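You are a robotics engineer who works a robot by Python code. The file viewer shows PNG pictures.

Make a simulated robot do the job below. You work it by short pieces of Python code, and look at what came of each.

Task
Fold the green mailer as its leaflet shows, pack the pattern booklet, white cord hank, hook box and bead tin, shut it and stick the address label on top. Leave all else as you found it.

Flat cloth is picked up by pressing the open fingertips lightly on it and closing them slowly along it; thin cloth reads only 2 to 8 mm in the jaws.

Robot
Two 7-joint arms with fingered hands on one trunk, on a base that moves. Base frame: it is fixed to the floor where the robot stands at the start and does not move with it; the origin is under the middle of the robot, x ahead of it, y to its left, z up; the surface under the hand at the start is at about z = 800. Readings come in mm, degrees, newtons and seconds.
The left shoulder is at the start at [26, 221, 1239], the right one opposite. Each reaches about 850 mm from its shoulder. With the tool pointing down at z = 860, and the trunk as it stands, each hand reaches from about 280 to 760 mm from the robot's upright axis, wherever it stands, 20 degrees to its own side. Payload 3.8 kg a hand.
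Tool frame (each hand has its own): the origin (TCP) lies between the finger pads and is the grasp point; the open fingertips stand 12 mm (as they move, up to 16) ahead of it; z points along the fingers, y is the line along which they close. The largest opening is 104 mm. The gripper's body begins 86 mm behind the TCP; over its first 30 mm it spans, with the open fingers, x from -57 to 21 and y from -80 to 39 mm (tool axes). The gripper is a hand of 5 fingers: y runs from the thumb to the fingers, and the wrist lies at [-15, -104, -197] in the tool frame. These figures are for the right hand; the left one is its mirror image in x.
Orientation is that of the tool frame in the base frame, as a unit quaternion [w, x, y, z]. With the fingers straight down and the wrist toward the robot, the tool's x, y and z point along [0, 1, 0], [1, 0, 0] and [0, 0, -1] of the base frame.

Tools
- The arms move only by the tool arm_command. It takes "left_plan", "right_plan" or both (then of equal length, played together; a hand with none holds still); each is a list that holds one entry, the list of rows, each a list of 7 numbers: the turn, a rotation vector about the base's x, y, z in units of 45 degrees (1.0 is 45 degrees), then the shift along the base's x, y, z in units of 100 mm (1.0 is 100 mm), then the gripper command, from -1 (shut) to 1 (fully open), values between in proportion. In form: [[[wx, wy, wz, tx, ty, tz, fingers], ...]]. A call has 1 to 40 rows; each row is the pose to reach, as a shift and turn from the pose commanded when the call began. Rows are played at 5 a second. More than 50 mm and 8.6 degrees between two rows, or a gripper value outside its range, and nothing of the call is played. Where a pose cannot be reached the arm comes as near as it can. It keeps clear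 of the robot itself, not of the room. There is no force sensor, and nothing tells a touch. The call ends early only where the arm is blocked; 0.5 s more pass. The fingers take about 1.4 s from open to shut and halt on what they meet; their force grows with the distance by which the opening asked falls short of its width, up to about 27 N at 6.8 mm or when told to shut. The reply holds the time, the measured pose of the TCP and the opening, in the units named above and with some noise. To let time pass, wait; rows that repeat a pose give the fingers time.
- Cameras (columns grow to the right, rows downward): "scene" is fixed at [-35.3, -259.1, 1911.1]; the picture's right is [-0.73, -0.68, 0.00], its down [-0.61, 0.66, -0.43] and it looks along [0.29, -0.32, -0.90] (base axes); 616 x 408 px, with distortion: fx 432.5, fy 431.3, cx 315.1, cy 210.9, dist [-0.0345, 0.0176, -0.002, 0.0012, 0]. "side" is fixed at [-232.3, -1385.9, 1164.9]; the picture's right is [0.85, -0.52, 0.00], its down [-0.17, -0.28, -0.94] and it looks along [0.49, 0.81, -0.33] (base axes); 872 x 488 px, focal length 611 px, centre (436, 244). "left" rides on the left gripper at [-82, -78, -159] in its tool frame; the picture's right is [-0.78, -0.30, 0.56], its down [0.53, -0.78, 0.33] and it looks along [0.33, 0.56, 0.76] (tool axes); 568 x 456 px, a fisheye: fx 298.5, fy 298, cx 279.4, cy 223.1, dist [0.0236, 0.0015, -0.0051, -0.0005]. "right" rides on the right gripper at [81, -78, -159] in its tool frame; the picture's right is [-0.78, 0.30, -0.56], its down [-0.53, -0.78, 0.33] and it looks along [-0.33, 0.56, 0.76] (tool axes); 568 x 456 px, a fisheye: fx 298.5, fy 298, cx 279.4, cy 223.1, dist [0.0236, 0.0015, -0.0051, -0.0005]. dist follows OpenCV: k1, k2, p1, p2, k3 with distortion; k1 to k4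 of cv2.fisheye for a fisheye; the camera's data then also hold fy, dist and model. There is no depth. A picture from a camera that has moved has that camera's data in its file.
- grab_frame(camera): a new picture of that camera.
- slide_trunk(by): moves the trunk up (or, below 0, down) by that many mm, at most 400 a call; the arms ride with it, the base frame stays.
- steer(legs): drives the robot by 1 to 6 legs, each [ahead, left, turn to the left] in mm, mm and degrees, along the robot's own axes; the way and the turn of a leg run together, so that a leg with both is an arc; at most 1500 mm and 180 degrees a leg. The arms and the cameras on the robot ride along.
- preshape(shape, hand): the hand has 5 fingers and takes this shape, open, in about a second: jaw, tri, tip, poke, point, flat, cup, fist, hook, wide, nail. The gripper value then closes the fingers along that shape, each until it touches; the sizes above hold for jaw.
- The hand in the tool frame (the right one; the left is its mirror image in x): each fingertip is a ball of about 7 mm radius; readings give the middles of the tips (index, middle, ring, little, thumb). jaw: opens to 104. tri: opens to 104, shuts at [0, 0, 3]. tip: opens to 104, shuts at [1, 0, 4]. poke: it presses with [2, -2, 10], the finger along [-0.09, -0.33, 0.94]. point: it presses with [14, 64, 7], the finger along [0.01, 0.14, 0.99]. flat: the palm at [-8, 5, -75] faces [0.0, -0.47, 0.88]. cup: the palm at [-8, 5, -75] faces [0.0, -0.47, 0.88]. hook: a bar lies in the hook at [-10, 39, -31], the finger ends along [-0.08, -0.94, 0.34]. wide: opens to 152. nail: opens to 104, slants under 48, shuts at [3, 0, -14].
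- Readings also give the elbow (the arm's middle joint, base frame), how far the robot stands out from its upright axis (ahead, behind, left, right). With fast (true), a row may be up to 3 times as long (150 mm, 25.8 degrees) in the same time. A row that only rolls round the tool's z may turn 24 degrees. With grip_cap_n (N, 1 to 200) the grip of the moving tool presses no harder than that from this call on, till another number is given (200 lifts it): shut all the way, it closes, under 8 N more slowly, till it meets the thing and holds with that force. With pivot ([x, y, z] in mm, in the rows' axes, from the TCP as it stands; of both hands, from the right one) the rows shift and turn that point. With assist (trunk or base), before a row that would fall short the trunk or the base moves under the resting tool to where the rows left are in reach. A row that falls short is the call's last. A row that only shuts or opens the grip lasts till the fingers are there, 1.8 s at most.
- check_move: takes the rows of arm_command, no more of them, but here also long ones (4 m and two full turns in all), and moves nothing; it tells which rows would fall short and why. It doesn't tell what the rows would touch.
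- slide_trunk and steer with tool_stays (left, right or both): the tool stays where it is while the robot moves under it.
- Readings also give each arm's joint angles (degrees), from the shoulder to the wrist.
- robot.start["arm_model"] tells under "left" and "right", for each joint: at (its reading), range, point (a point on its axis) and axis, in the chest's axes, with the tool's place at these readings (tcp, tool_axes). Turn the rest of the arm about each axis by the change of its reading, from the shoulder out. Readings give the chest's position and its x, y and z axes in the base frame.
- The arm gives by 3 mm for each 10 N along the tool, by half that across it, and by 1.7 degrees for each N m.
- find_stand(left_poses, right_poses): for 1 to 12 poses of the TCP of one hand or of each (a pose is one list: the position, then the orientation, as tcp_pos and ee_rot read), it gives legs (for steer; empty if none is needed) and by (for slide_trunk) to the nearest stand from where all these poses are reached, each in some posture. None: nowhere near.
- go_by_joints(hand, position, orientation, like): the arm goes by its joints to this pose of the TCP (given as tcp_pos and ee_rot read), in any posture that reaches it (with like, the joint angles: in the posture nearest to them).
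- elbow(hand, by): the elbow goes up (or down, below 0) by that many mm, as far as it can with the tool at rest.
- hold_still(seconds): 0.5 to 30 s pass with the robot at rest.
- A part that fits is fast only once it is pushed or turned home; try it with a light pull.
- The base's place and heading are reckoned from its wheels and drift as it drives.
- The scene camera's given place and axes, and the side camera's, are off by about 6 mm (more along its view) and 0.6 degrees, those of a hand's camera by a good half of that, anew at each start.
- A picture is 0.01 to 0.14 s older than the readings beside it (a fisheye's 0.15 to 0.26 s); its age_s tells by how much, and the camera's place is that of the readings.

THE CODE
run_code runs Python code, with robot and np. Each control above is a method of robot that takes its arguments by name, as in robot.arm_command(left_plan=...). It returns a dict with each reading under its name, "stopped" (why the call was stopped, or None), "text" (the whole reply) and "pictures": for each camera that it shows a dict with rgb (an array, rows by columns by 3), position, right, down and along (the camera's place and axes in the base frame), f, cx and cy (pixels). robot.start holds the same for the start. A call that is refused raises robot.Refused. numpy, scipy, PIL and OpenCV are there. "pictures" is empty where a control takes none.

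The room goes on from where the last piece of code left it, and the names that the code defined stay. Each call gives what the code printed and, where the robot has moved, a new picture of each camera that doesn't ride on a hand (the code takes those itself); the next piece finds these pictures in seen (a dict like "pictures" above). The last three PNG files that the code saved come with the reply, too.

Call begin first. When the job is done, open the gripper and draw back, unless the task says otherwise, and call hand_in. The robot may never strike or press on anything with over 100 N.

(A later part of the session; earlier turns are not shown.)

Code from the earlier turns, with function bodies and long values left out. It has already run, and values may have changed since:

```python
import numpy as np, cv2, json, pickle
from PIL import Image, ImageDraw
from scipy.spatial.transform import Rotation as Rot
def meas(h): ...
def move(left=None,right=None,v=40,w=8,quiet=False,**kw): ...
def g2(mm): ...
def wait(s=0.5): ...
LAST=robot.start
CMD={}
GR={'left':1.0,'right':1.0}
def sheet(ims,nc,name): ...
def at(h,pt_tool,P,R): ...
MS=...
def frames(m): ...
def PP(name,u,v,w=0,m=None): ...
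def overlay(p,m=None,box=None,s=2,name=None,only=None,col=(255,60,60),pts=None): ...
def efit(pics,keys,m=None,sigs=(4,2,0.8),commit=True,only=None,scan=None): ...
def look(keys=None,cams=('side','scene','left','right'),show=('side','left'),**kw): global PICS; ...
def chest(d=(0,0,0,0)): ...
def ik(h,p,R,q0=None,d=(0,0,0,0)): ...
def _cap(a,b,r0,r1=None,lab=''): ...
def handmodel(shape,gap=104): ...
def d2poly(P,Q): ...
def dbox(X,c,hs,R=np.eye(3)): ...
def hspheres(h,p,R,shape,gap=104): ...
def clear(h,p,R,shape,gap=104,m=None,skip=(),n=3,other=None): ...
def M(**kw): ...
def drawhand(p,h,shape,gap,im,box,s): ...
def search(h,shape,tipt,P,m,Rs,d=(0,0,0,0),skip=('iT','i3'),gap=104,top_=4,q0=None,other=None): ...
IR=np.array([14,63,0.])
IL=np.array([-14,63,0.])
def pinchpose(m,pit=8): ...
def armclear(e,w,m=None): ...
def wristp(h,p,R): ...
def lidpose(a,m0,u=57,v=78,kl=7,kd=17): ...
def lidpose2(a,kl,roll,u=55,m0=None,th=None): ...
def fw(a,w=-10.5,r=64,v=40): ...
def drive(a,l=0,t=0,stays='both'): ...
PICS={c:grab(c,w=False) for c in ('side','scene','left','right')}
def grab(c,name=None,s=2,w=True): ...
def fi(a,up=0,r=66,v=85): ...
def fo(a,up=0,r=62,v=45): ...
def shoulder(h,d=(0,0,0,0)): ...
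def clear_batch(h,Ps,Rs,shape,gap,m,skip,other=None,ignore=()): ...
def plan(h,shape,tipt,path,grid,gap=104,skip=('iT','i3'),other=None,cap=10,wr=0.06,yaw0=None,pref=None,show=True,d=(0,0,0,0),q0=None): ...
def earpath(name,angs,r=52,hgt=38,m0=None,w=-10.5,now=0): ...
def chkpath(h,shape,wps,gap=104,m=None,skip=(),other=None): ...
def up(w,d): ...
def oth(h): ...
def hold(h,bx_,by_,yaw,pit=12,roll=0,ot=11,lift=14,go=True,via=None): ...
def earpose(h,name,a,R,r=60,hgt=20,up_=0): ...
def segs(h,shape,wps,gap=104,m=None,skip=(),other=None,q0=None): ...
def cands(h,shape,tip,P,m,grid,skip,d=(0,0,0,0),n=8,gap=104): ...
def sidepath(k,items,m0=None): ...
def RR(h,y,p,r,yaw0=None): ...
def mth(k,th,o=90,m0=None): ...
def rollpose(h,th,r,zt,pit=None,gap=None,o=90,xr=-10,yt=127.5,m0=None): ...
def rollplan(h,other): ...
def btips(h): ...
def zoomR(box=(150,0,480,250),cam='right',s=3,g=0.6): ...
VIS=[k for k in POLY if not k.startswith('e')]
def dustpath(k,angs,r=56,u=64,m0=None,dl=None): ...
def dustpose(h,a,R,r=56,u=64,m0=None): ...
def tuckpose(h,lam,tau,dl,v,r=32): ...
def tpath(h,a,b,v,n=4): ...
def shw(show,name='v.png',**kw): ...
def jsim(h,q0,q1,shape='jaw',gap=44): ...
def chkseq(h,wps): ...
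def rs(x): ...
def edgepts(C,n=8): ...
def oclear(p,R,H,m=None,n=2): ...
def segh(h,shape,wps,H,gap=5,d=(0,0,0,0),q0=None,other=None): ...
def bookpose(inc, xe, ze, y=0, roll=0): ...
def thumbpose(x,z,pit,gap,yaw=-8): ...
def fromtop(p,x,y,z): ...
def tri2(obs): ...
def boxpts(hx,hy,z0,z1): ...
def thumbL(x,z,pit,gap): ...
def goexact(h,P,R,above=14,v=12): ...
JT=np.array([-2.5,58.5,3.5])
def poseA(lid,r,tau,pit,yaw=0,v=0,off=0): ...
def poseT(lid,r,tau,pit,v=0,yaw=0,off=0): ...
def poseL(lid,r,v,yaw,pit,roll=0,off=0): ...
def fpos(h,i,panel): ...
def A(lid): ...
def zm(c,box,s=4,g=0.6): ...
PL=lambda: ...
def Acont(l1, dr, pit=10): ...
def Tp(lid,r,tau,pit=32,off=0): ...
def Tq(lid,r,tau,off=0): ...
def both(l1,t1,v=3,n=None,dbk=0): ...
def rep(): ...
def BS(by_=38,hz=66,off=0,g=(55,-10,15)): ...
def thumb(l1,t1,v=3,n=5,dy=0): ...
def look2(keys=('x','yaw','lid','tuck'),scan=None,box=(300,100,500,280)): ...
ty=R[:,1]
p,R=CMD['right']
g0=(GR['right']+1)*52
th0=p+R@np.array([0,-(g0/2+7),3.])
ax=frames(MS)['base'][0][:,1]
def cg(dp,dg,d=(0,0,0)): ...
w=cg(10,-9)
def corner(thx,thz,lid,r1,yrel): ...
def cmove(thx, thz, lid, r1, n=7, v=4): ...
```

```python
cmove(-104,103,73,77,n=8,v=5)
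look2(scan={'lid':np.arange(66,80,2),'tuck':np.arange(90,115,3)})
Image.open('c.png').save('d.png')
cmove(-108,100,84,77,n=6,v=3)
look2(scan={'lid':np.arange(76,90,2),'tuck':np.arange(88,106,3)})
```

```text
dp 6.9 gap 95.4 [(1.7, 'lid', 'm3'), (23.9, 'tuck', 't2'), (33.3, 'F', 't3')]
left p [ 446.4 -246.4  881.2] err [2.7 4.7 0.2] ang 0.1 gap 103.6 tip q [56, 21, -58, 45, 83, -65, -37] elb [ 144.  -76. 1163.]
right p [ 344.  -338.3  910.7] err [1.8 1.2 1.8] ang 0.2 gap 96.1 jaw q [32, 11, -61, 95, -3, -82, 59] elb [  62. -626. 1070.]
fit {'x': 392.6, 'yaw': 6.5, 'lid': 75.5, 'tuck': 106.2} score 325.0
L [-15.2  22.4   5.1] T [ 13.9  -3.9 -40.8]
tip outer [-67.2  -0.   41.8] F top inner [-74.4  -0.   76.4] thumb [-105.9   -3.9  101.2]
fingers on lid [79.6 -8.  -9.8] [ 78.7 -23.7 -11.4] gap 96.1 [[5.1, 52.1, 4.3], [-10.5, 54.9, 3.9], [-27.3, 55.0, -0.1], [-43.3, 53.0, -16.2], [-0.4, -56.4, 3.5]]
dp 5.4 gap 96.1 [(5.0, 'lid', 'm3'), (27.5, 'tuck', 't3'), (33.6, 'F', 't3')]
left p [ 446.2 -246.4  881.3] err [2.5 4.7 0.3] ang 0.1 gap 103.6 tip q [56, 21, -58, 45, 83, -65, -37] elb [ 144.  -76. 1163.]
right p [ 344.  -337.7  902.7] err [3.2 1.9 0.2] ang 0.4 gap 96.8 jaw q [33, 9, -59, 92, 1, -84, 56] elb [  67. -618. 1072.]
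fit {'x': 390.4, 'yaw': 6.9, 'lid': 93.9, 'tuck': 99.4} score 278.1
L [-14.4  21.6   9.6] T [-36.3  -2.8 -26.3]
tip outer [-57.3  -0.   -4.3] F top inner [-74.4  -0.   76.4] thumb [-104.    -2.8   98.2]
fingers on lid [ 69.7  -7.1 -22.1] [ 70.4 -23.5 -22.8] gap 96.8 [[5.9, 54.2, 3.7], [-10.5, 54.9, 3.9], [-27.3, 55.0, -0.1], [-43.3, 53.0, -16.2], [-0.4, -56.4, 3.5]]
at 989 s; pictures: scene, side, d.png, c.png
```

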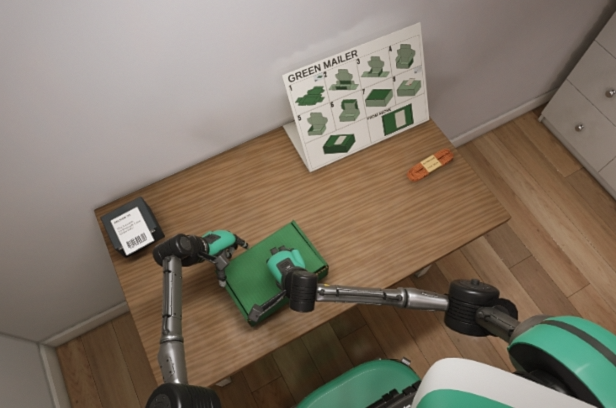

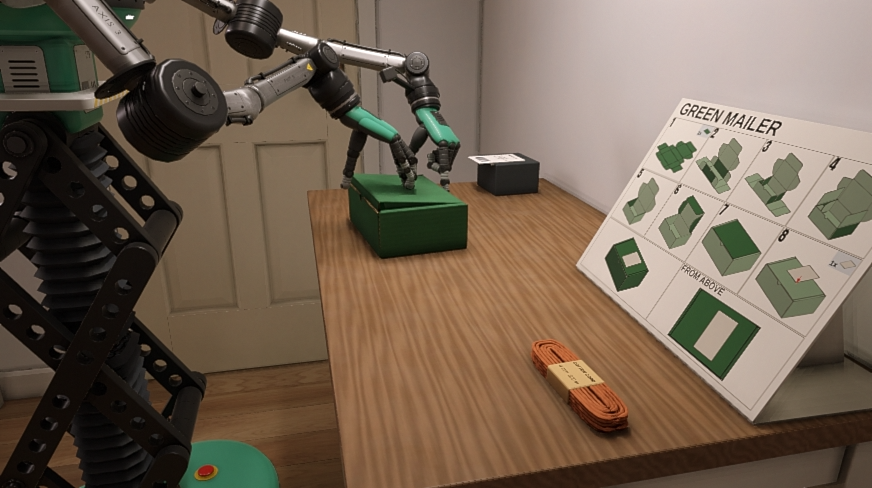

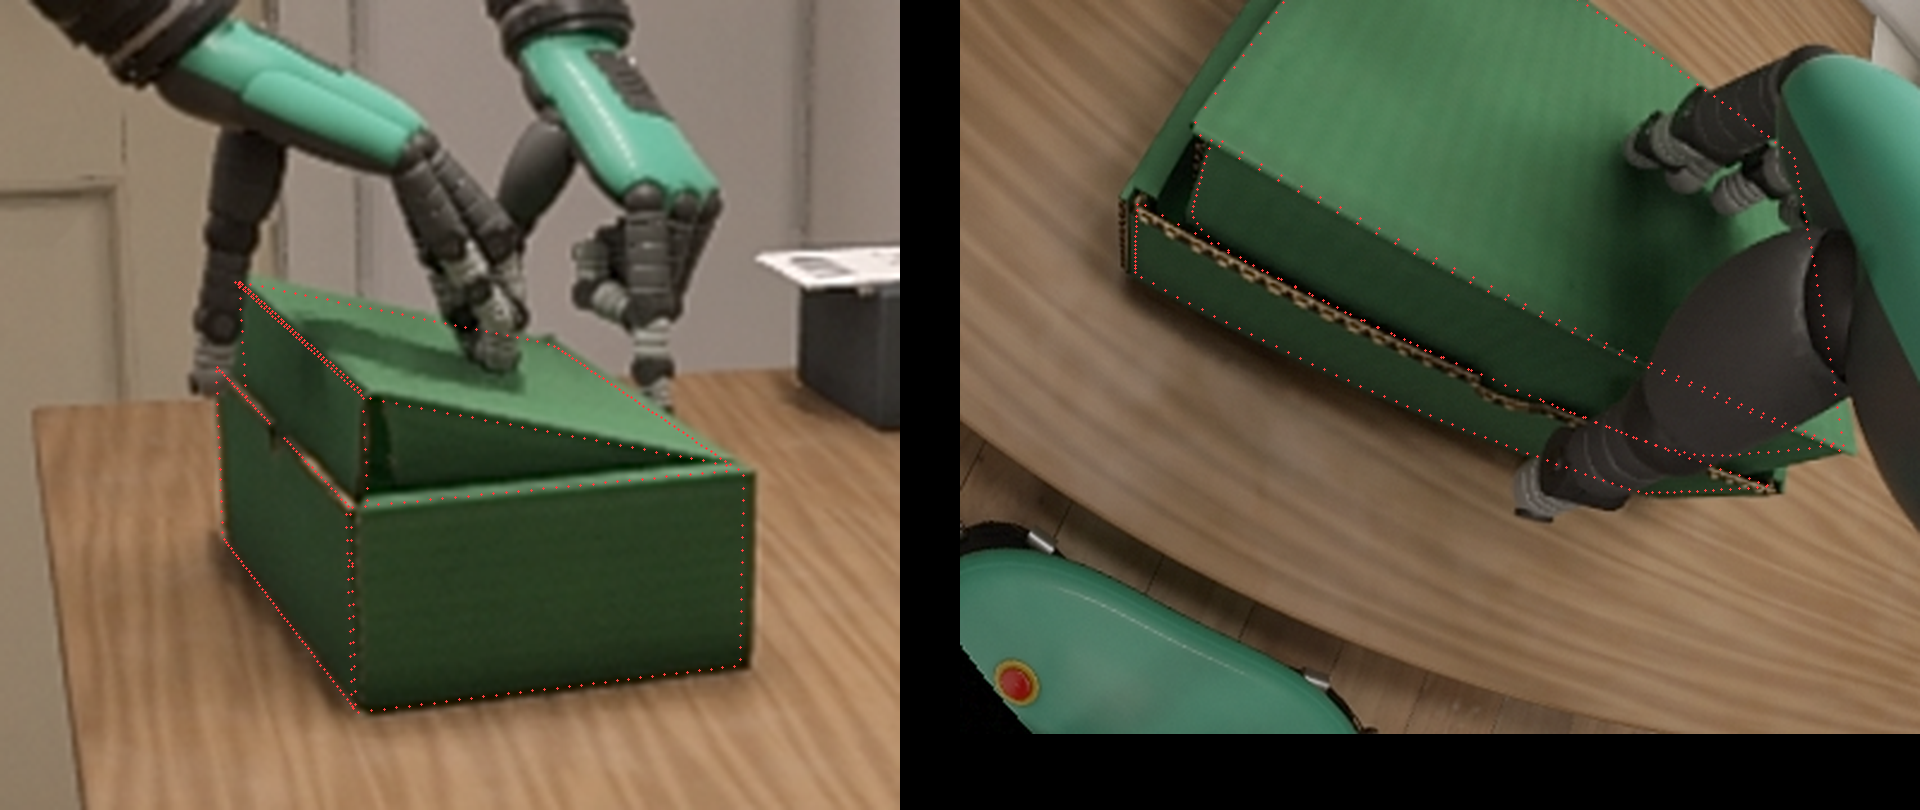

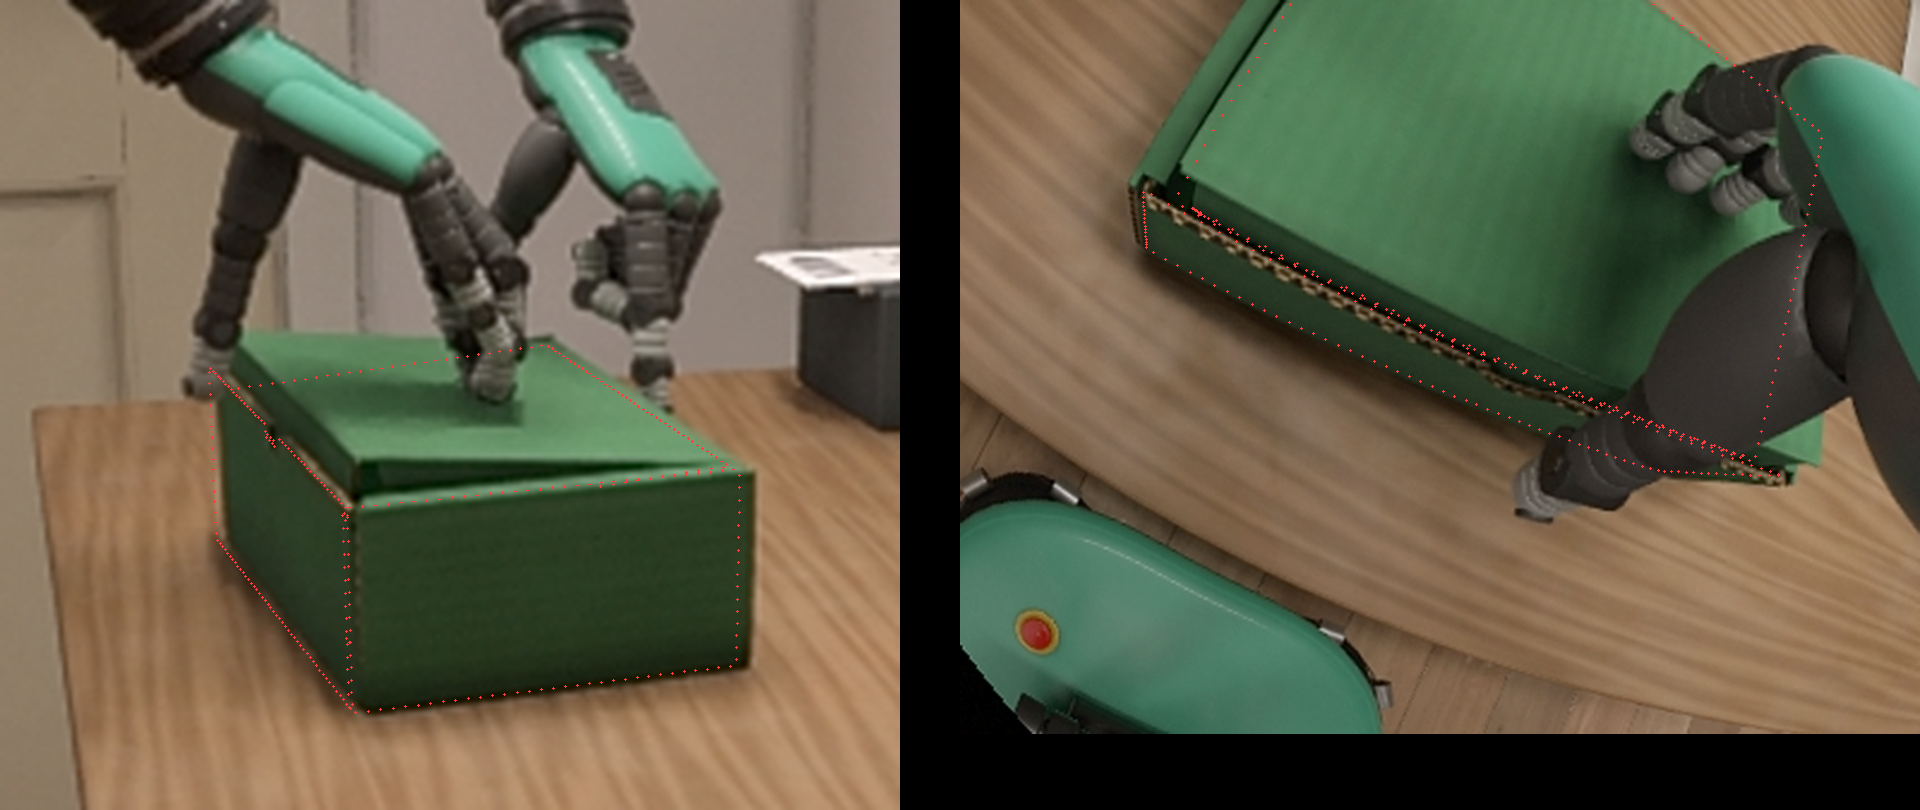

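```python
MS['lid']=84.5; MS['x']=392.8; MS['yaw']=6.4; MS['tuck']=96
for dz in (4,3,2.5,2):
    move(right=[up(CMD['right'],[0,0,-dz])],v=2,quiet=True); wait(0.5)
    print((meas('right')[0]-CMD['right'][0]).round(1),btips('right')[:3].tolist())
PICS['side']=grab('side'); PICS['right']=grab('right',w=False); PICS['left']=grab('left',w=False)
sheet([zm('side',(320,130,500,280),5),zm('right',(0,130,400,456),2.3)],2,'c.png')
```

```text
[1.1 0.7 0.8] [[2.7, -7.0, 89.9], [1.4, -24.0, 90.6], [0.3, -40.5, 95.7]]
[1.3 0.6 1. ] [[2.9, -7.0, 87.0], [1.6, -24.1, 87.7], [0.5, -40.6, 92.7]]
[1.8 0.6 2.8] [[3.5, -7.3, 86.4], [2.1, -24.3, 87.1], [1.0, -40.8, 92.1]]
[1.1 1.5 2.5] [[2.9, -6.3, 84.3], [1.5, -23.3, 85.1], [0.4, -39.8, 90.0]]
at 993 s; pictures: scene, side, c.png
```

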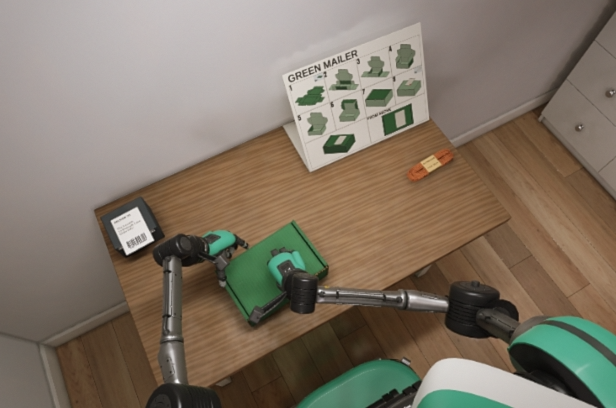

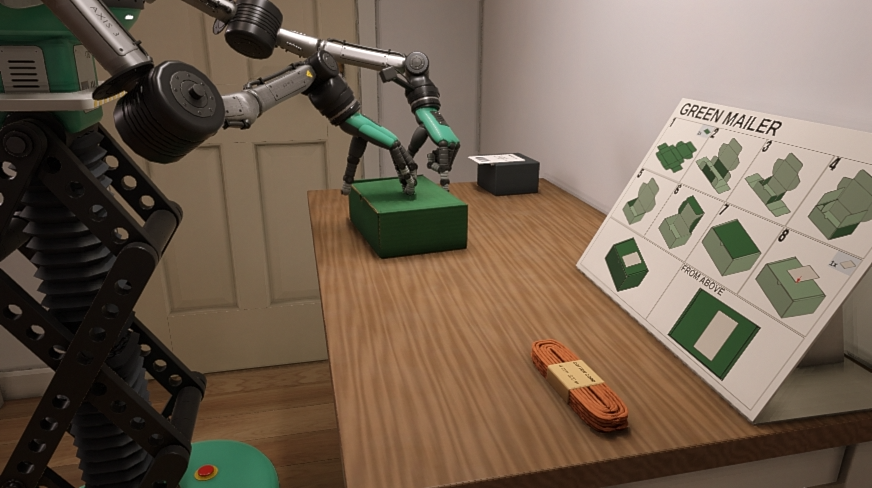

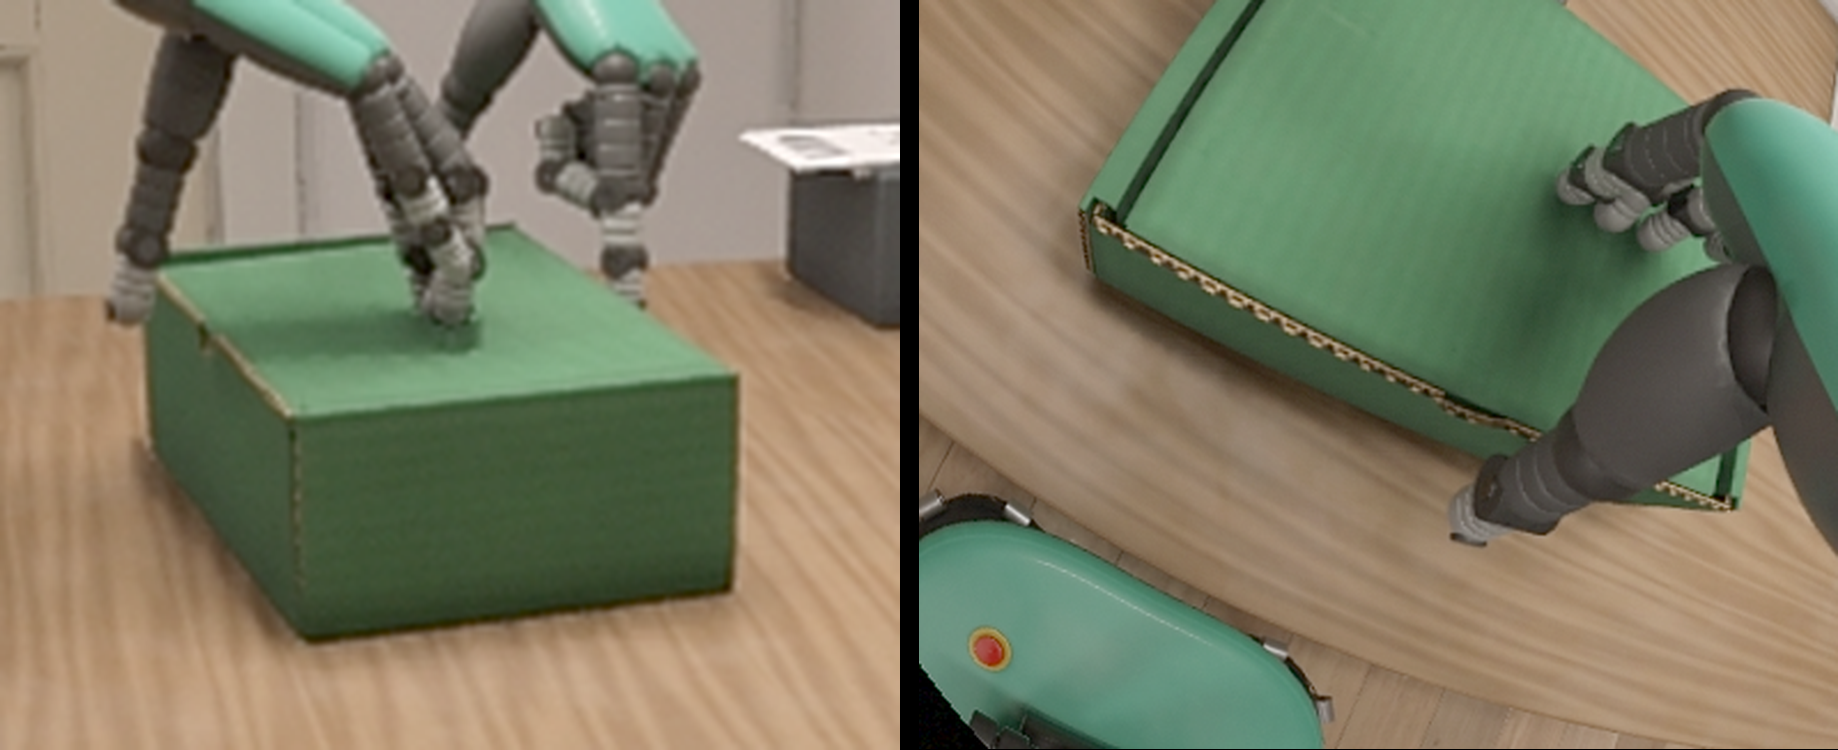

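```python
MS['lid']=91.5; MS['tuck']=90
move(left=[up(CMD['left'],[8,6,4]),up(CMD['left'],[8,14,50]),up(CMD['left'],[-20,110,70])],v=10,quiet=True)
wait(8)
ims=[]
for dz in (5,6,10,20):
    move(right=[up(CMD['right'],[0,0,dz])],v=2 if dz<10 else 5,quiet=True); wait(0.8)
    PICS['side']=grab('side'); ims.append(zm('side',(320,130,500,280),5)); print(btips('right')[:2].tolist())
sheet(ims,2,'c.png')
```

```text
[[3.5, -5.1, 86.7], [2.2, -22.3, 87.8]]
[[3.3, -6.9, 93.4], [1.6, -24.3, 94.7]]
[[3.5, -6.4, 102.8], [1.9, -23.8, 104.0]]
[[3.5, -7.6, 122.5], [1.8, -25.0, 123.7]]
at 1012 s; pictures: scene, side, c.png
```

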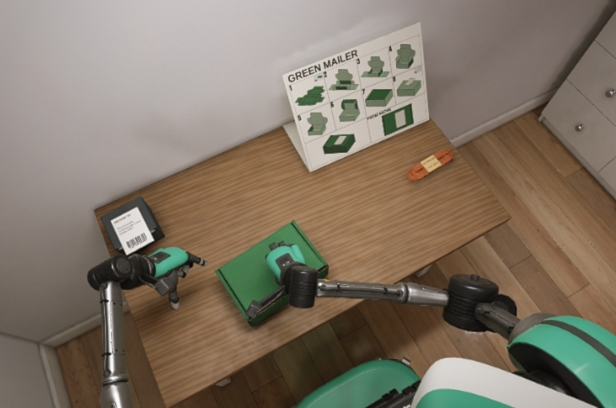

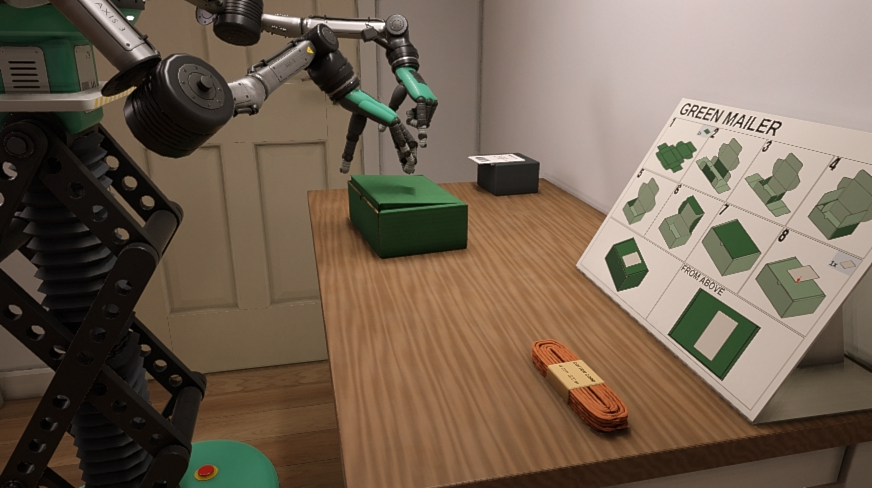

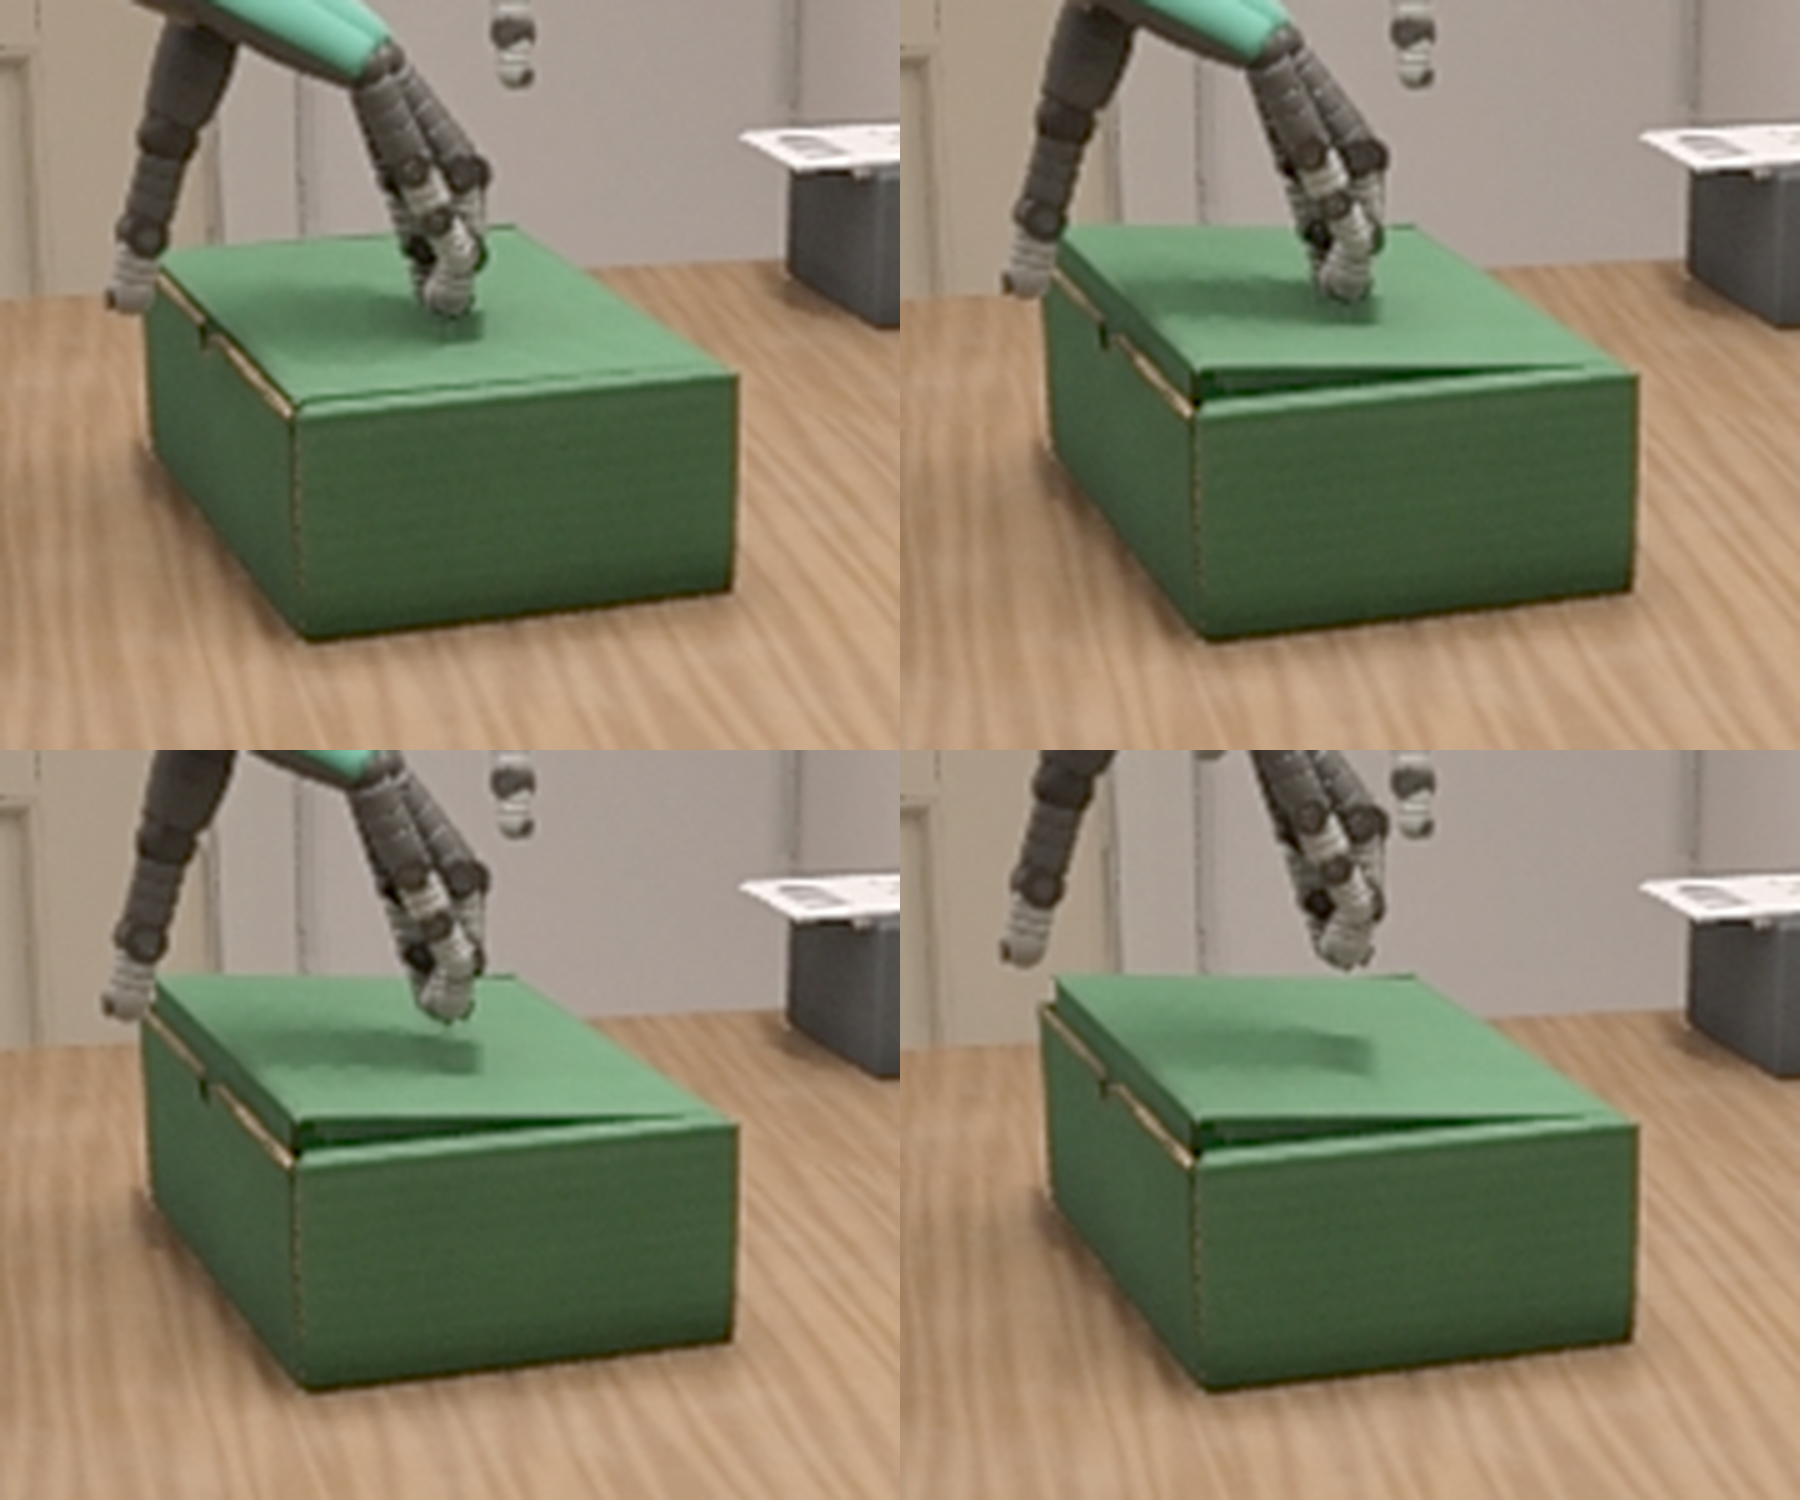

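```python
MS['lid']=85.5; MS['tuck']=93
look(['x','y','yaw','Bk','F','lid'],cams=('side','scene','left','right'),show=('side','left','right'))
Image.open('v.png').save('d.png')
Rf=RR('right',0,0,0)
def press(bx,by,z): return (at('right',JT,PP('base',bx,by,z),Rf),Rf)
move(right=[(press(-58,8,112)[0],Rf,1.0),press(-58,8,100)],v=12,quiet=True)
move(right=[press(-58,8,82)],v=3,quiet=True); wait(0.5); print(btips('right')[:3].tolist(),(meas('right')[0]-CMD['right'][0]).round(1))
move(right=[press(-58,8,77)],v=2,quiet=True); wait(0.5); print(btips('right')[:3].tolist(),(meas('right')[0]-CMD['right'][0]).round(1))
PICS['side']=grab('side'); ims=[zm('side',(320,130,500,280),5)]
wait(30); wait(30)
move(right=[press(-58,8,104)],v=2,quiet=True); wait(1)
PICS['side']=grab('side'); ims.append(zm('side',(320,130,500,280),5)); sheet(ims,2,'c.png')
```

```text
fit {'x': 392.9, 'y': -323.7, 'yaw': 6.7, 'Bk': 90.9, 'F': 89.6, 'lid': 83.2} score 640.0
[[-58.4, 17.1, 83.6], [-58.5, 0.1, 82.3], [-57.8, -16.2, 86.9]] [-0.5  0.8  1.4]
[[-56.8, 16.9, 82.6], [-56.8, 0.6, 81.4], [-56.4, -16.5, 85.8]] [1.  0.8 4.4]
at 1083 s; pictures: scene, side, v.png, d.png, c.png
```

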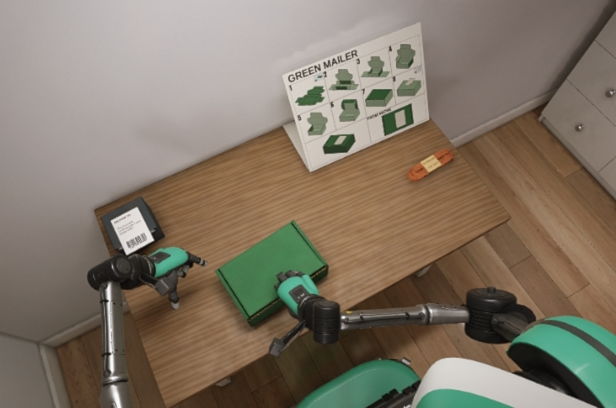

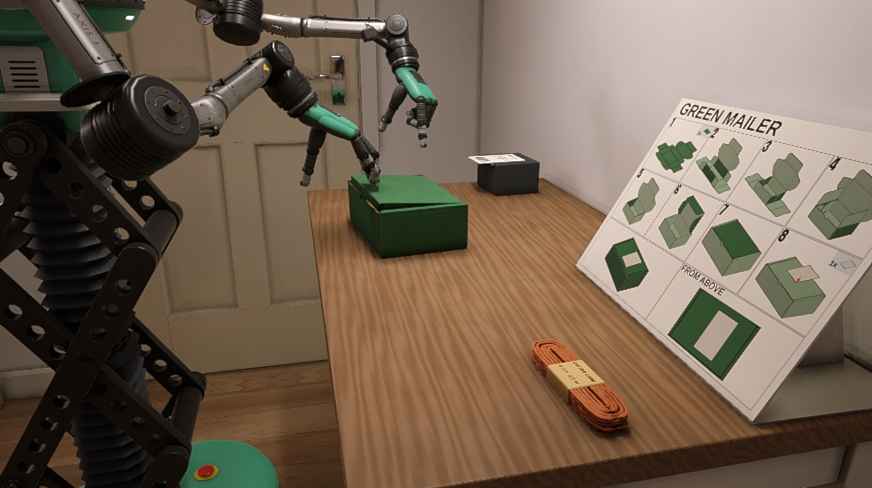

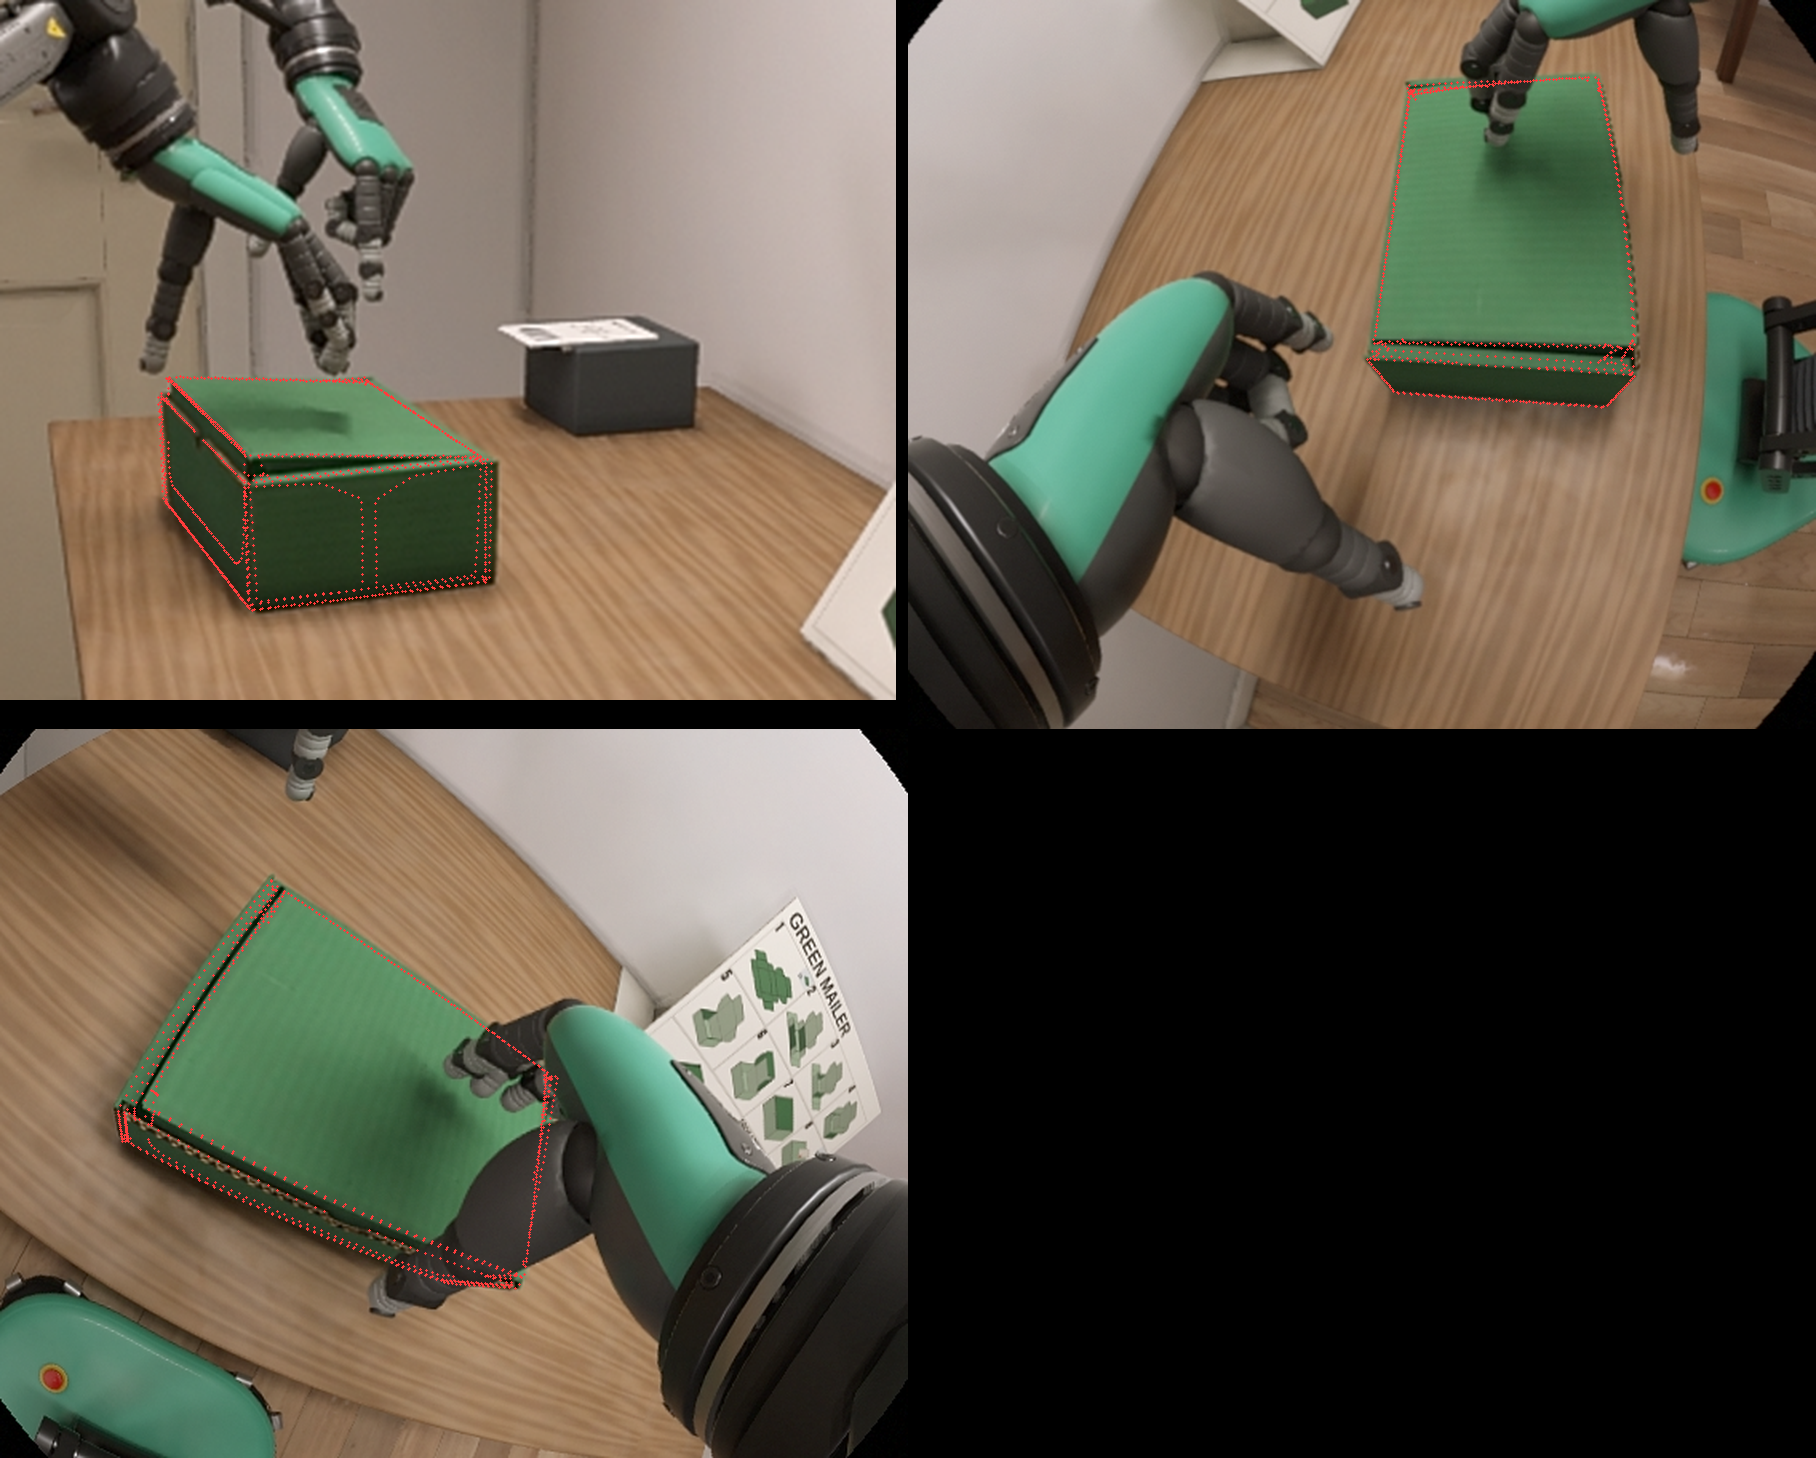

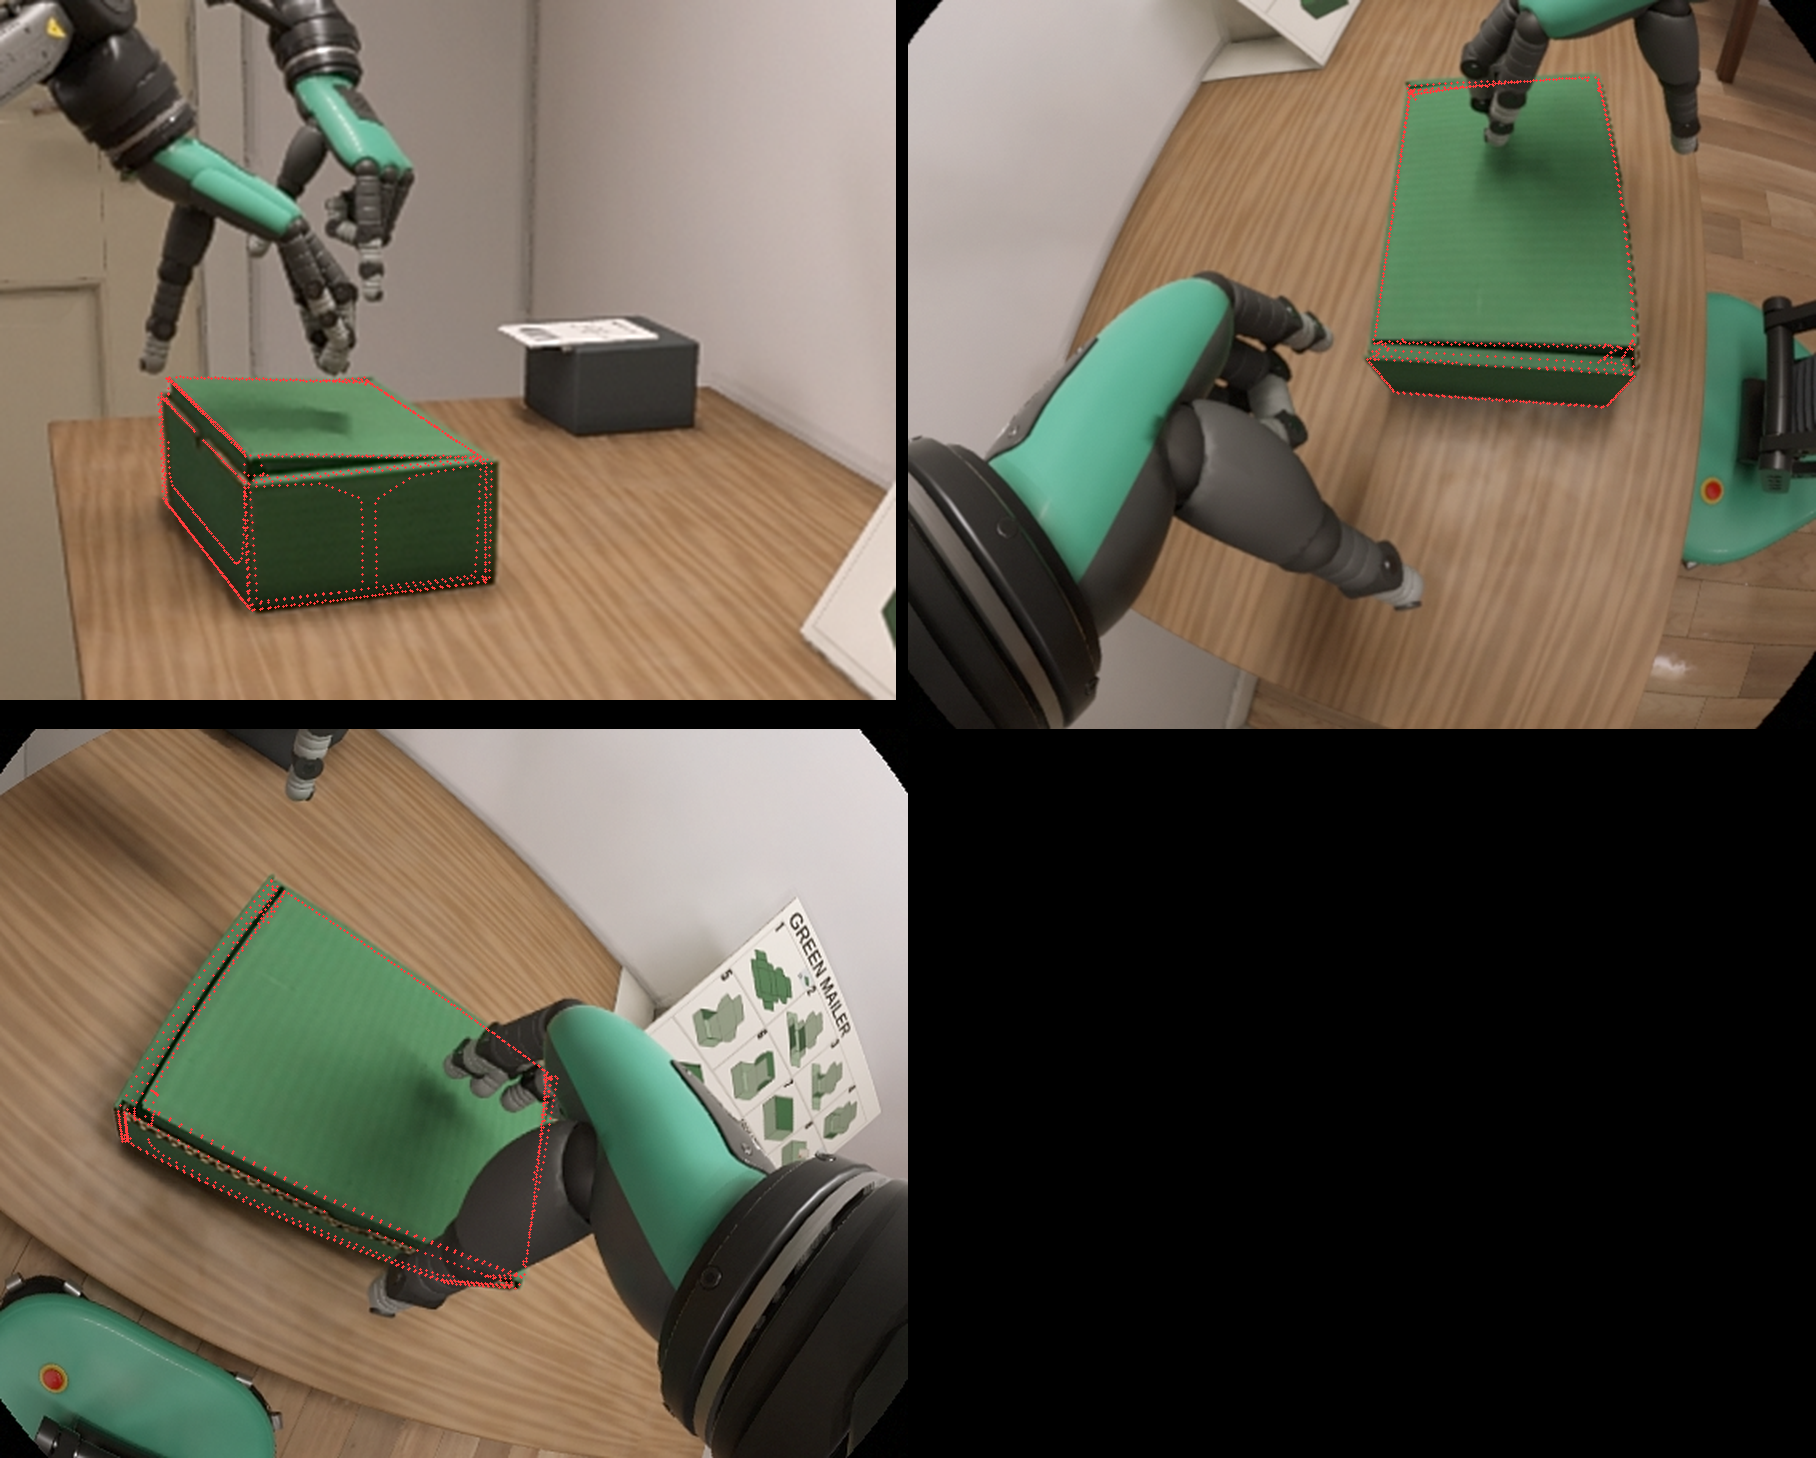

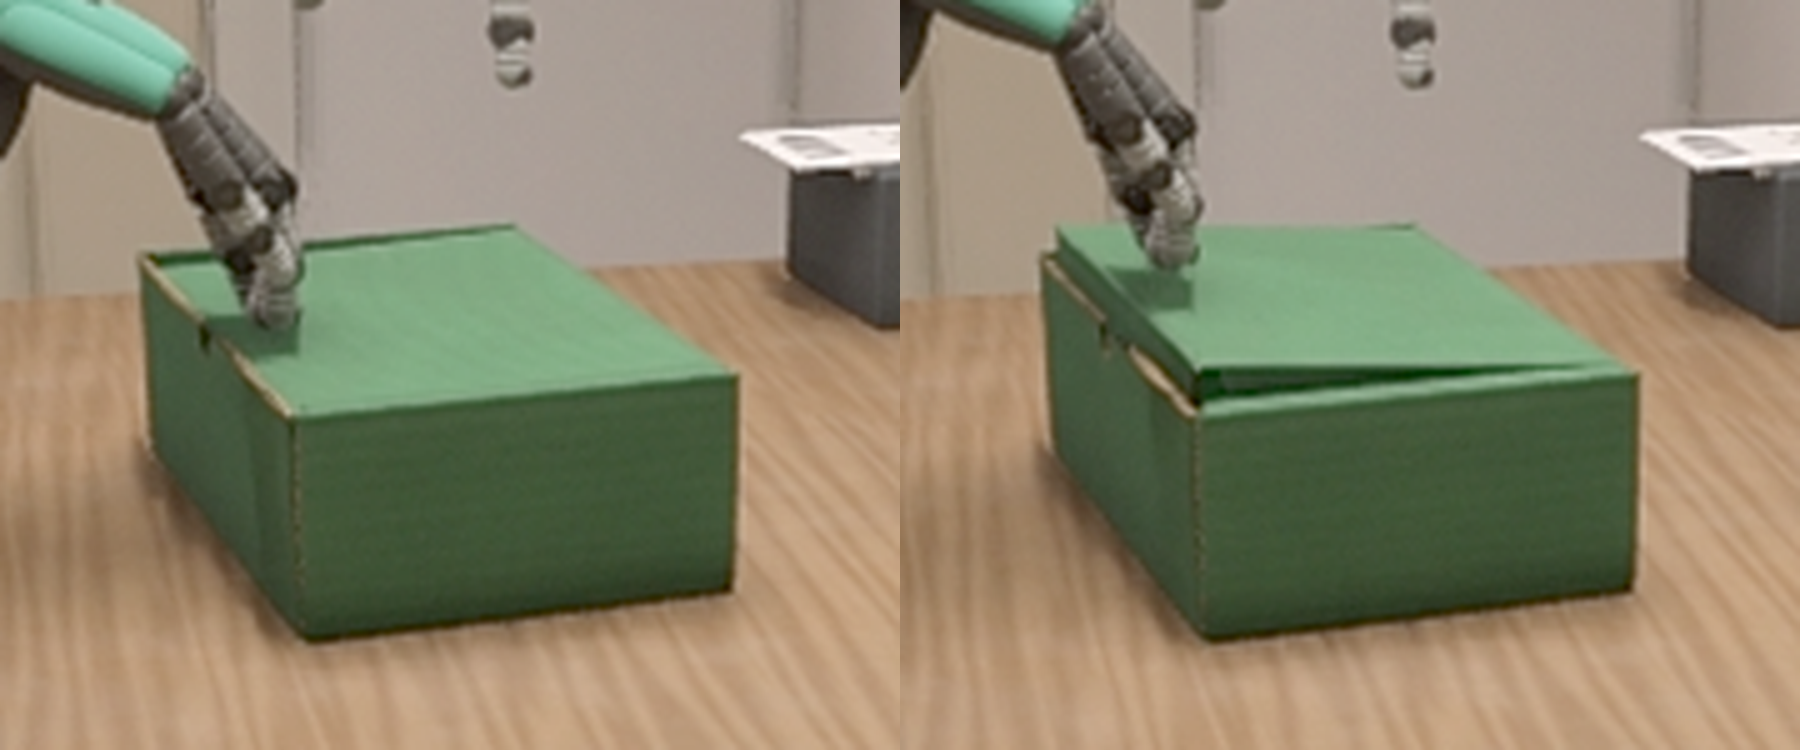

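```python
MS['lid']=83.5; MS['tuck']=95.5; MS['Bk']=90.5; MS['F']=89.6; MS['dL']=93; MS['dR']=93
def under(lid,tau,r,v): 
    m=M(lid=lid,tuck=tau); return (PP('tuck',r,v,7.5,m),m)
for h,v,tp in (('right',-40,IR),('left',40,IL)):
  print(h)
  path=[under(58,86,73,v),under(50,84,70,v),under(40,82,67,v),under(30,80,65,v),under(30,62,63,v),under(30,44,62,v),under(30,25,62,v)]
  print([p[0].round().tolist() for p in path])
  W=plan(h,'point',tp,path,(range(-10,91,10),range(40,111,10),range(-40,41,20)),skip=('iT',),cap=6,pref=np.array([30,70,0]))
```

```text
right
[[312.0, -374.0, 893.0], [315.0, -373.0, 920.0], [325.0, -372.0, 950.0], [340.0, -370.0, 978.0], [335.0, -371.0, 997.0], [336.0, -371.0, 1017.0], [342.0, -370.0, 1036.0]]
[30, 70, -20] (-5.1, 'tuck', 'i3') [19, 23, -85, 65, -108, -74, 140] e0 (105.7, 'table')
[30, 80, -20] (-4.9, 'tuck', 'i3') [21, 16, -85, 55, -112, -83, 148] e0 (86.6, 'table')
[30, 80, -20] (-5.2, 'tuck', 'i3') [22, 21, -84, 65, -110, -79, 143] e0 (78.2, 'table')
[20, 90, 0] (-1.8, 'tuck', 'i3') [29, 16, -87, 52, -116, -85, 160] e0 (24.1, 'table')
[20, 80, 0] (-0.6, 'tuck', 'i3') [28, 30, -87, 78, -109, -71, 148] e0 (74.9, 'table')
[20, 80, 0] (1.6, 'tuck', 'i3') [28, 33, -86, 83, -108, -69, 146] e0 (88.0, 'table')
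[20, 80, 0] (3.2, 'tuck', 'i3') [29, 34, -85, 88, -107, -67, 144] e0 (99.7, 'table')
left
[[302.0, -294.0, 893.0], [306.0, -294.0, 920.0], [316.0, -292.0, 950.0], [331.0, -291.0, 978.0], [326.0, -291.0, 997.0], [326.0, -291.0, 1017.0], [332.0, -291.0, 1036.0]]
[20, 80, 0] (-4.0, 'tuck', 'i3') [7, 19, -60, 52, 50, 81, -20] e0 (108.6, 'table')
[20, 80, 0] (-5.3, 'tuck', 'i3') [5, 23, -59, 63, 51, 77, -24] e0 (104.9, 'table')
[30, 90, 0] (-3.2, 'tuck', 'i3') [13, 22, -63, 52, 44, 85, -11] e0 (53.8, 'table')
[30, 90, 0] (-1.6, 'tuck', 'i3') [14, 26, -62, 61, 46, 80, -13] e0 (39.5, 'table')
[30, 80, 0] (-0.6, 'tuck', 'i3') [7, 38, -60, 84, 53, 65, -22] e0 (87.9, 'table')
[30, 70, 0] (0.4, 'tuck', 'i3') [2, 47, -55, 101, 64, 51, -33] e0 (141.0, 'table')
[30, 70, 0] (2.0, 'tuck', 'i3') [2, 49, -54, 105, 67, 49, -35] e0 (152.6, 'table')
at 1083 s; pictures: none, as the robot has not moved
```

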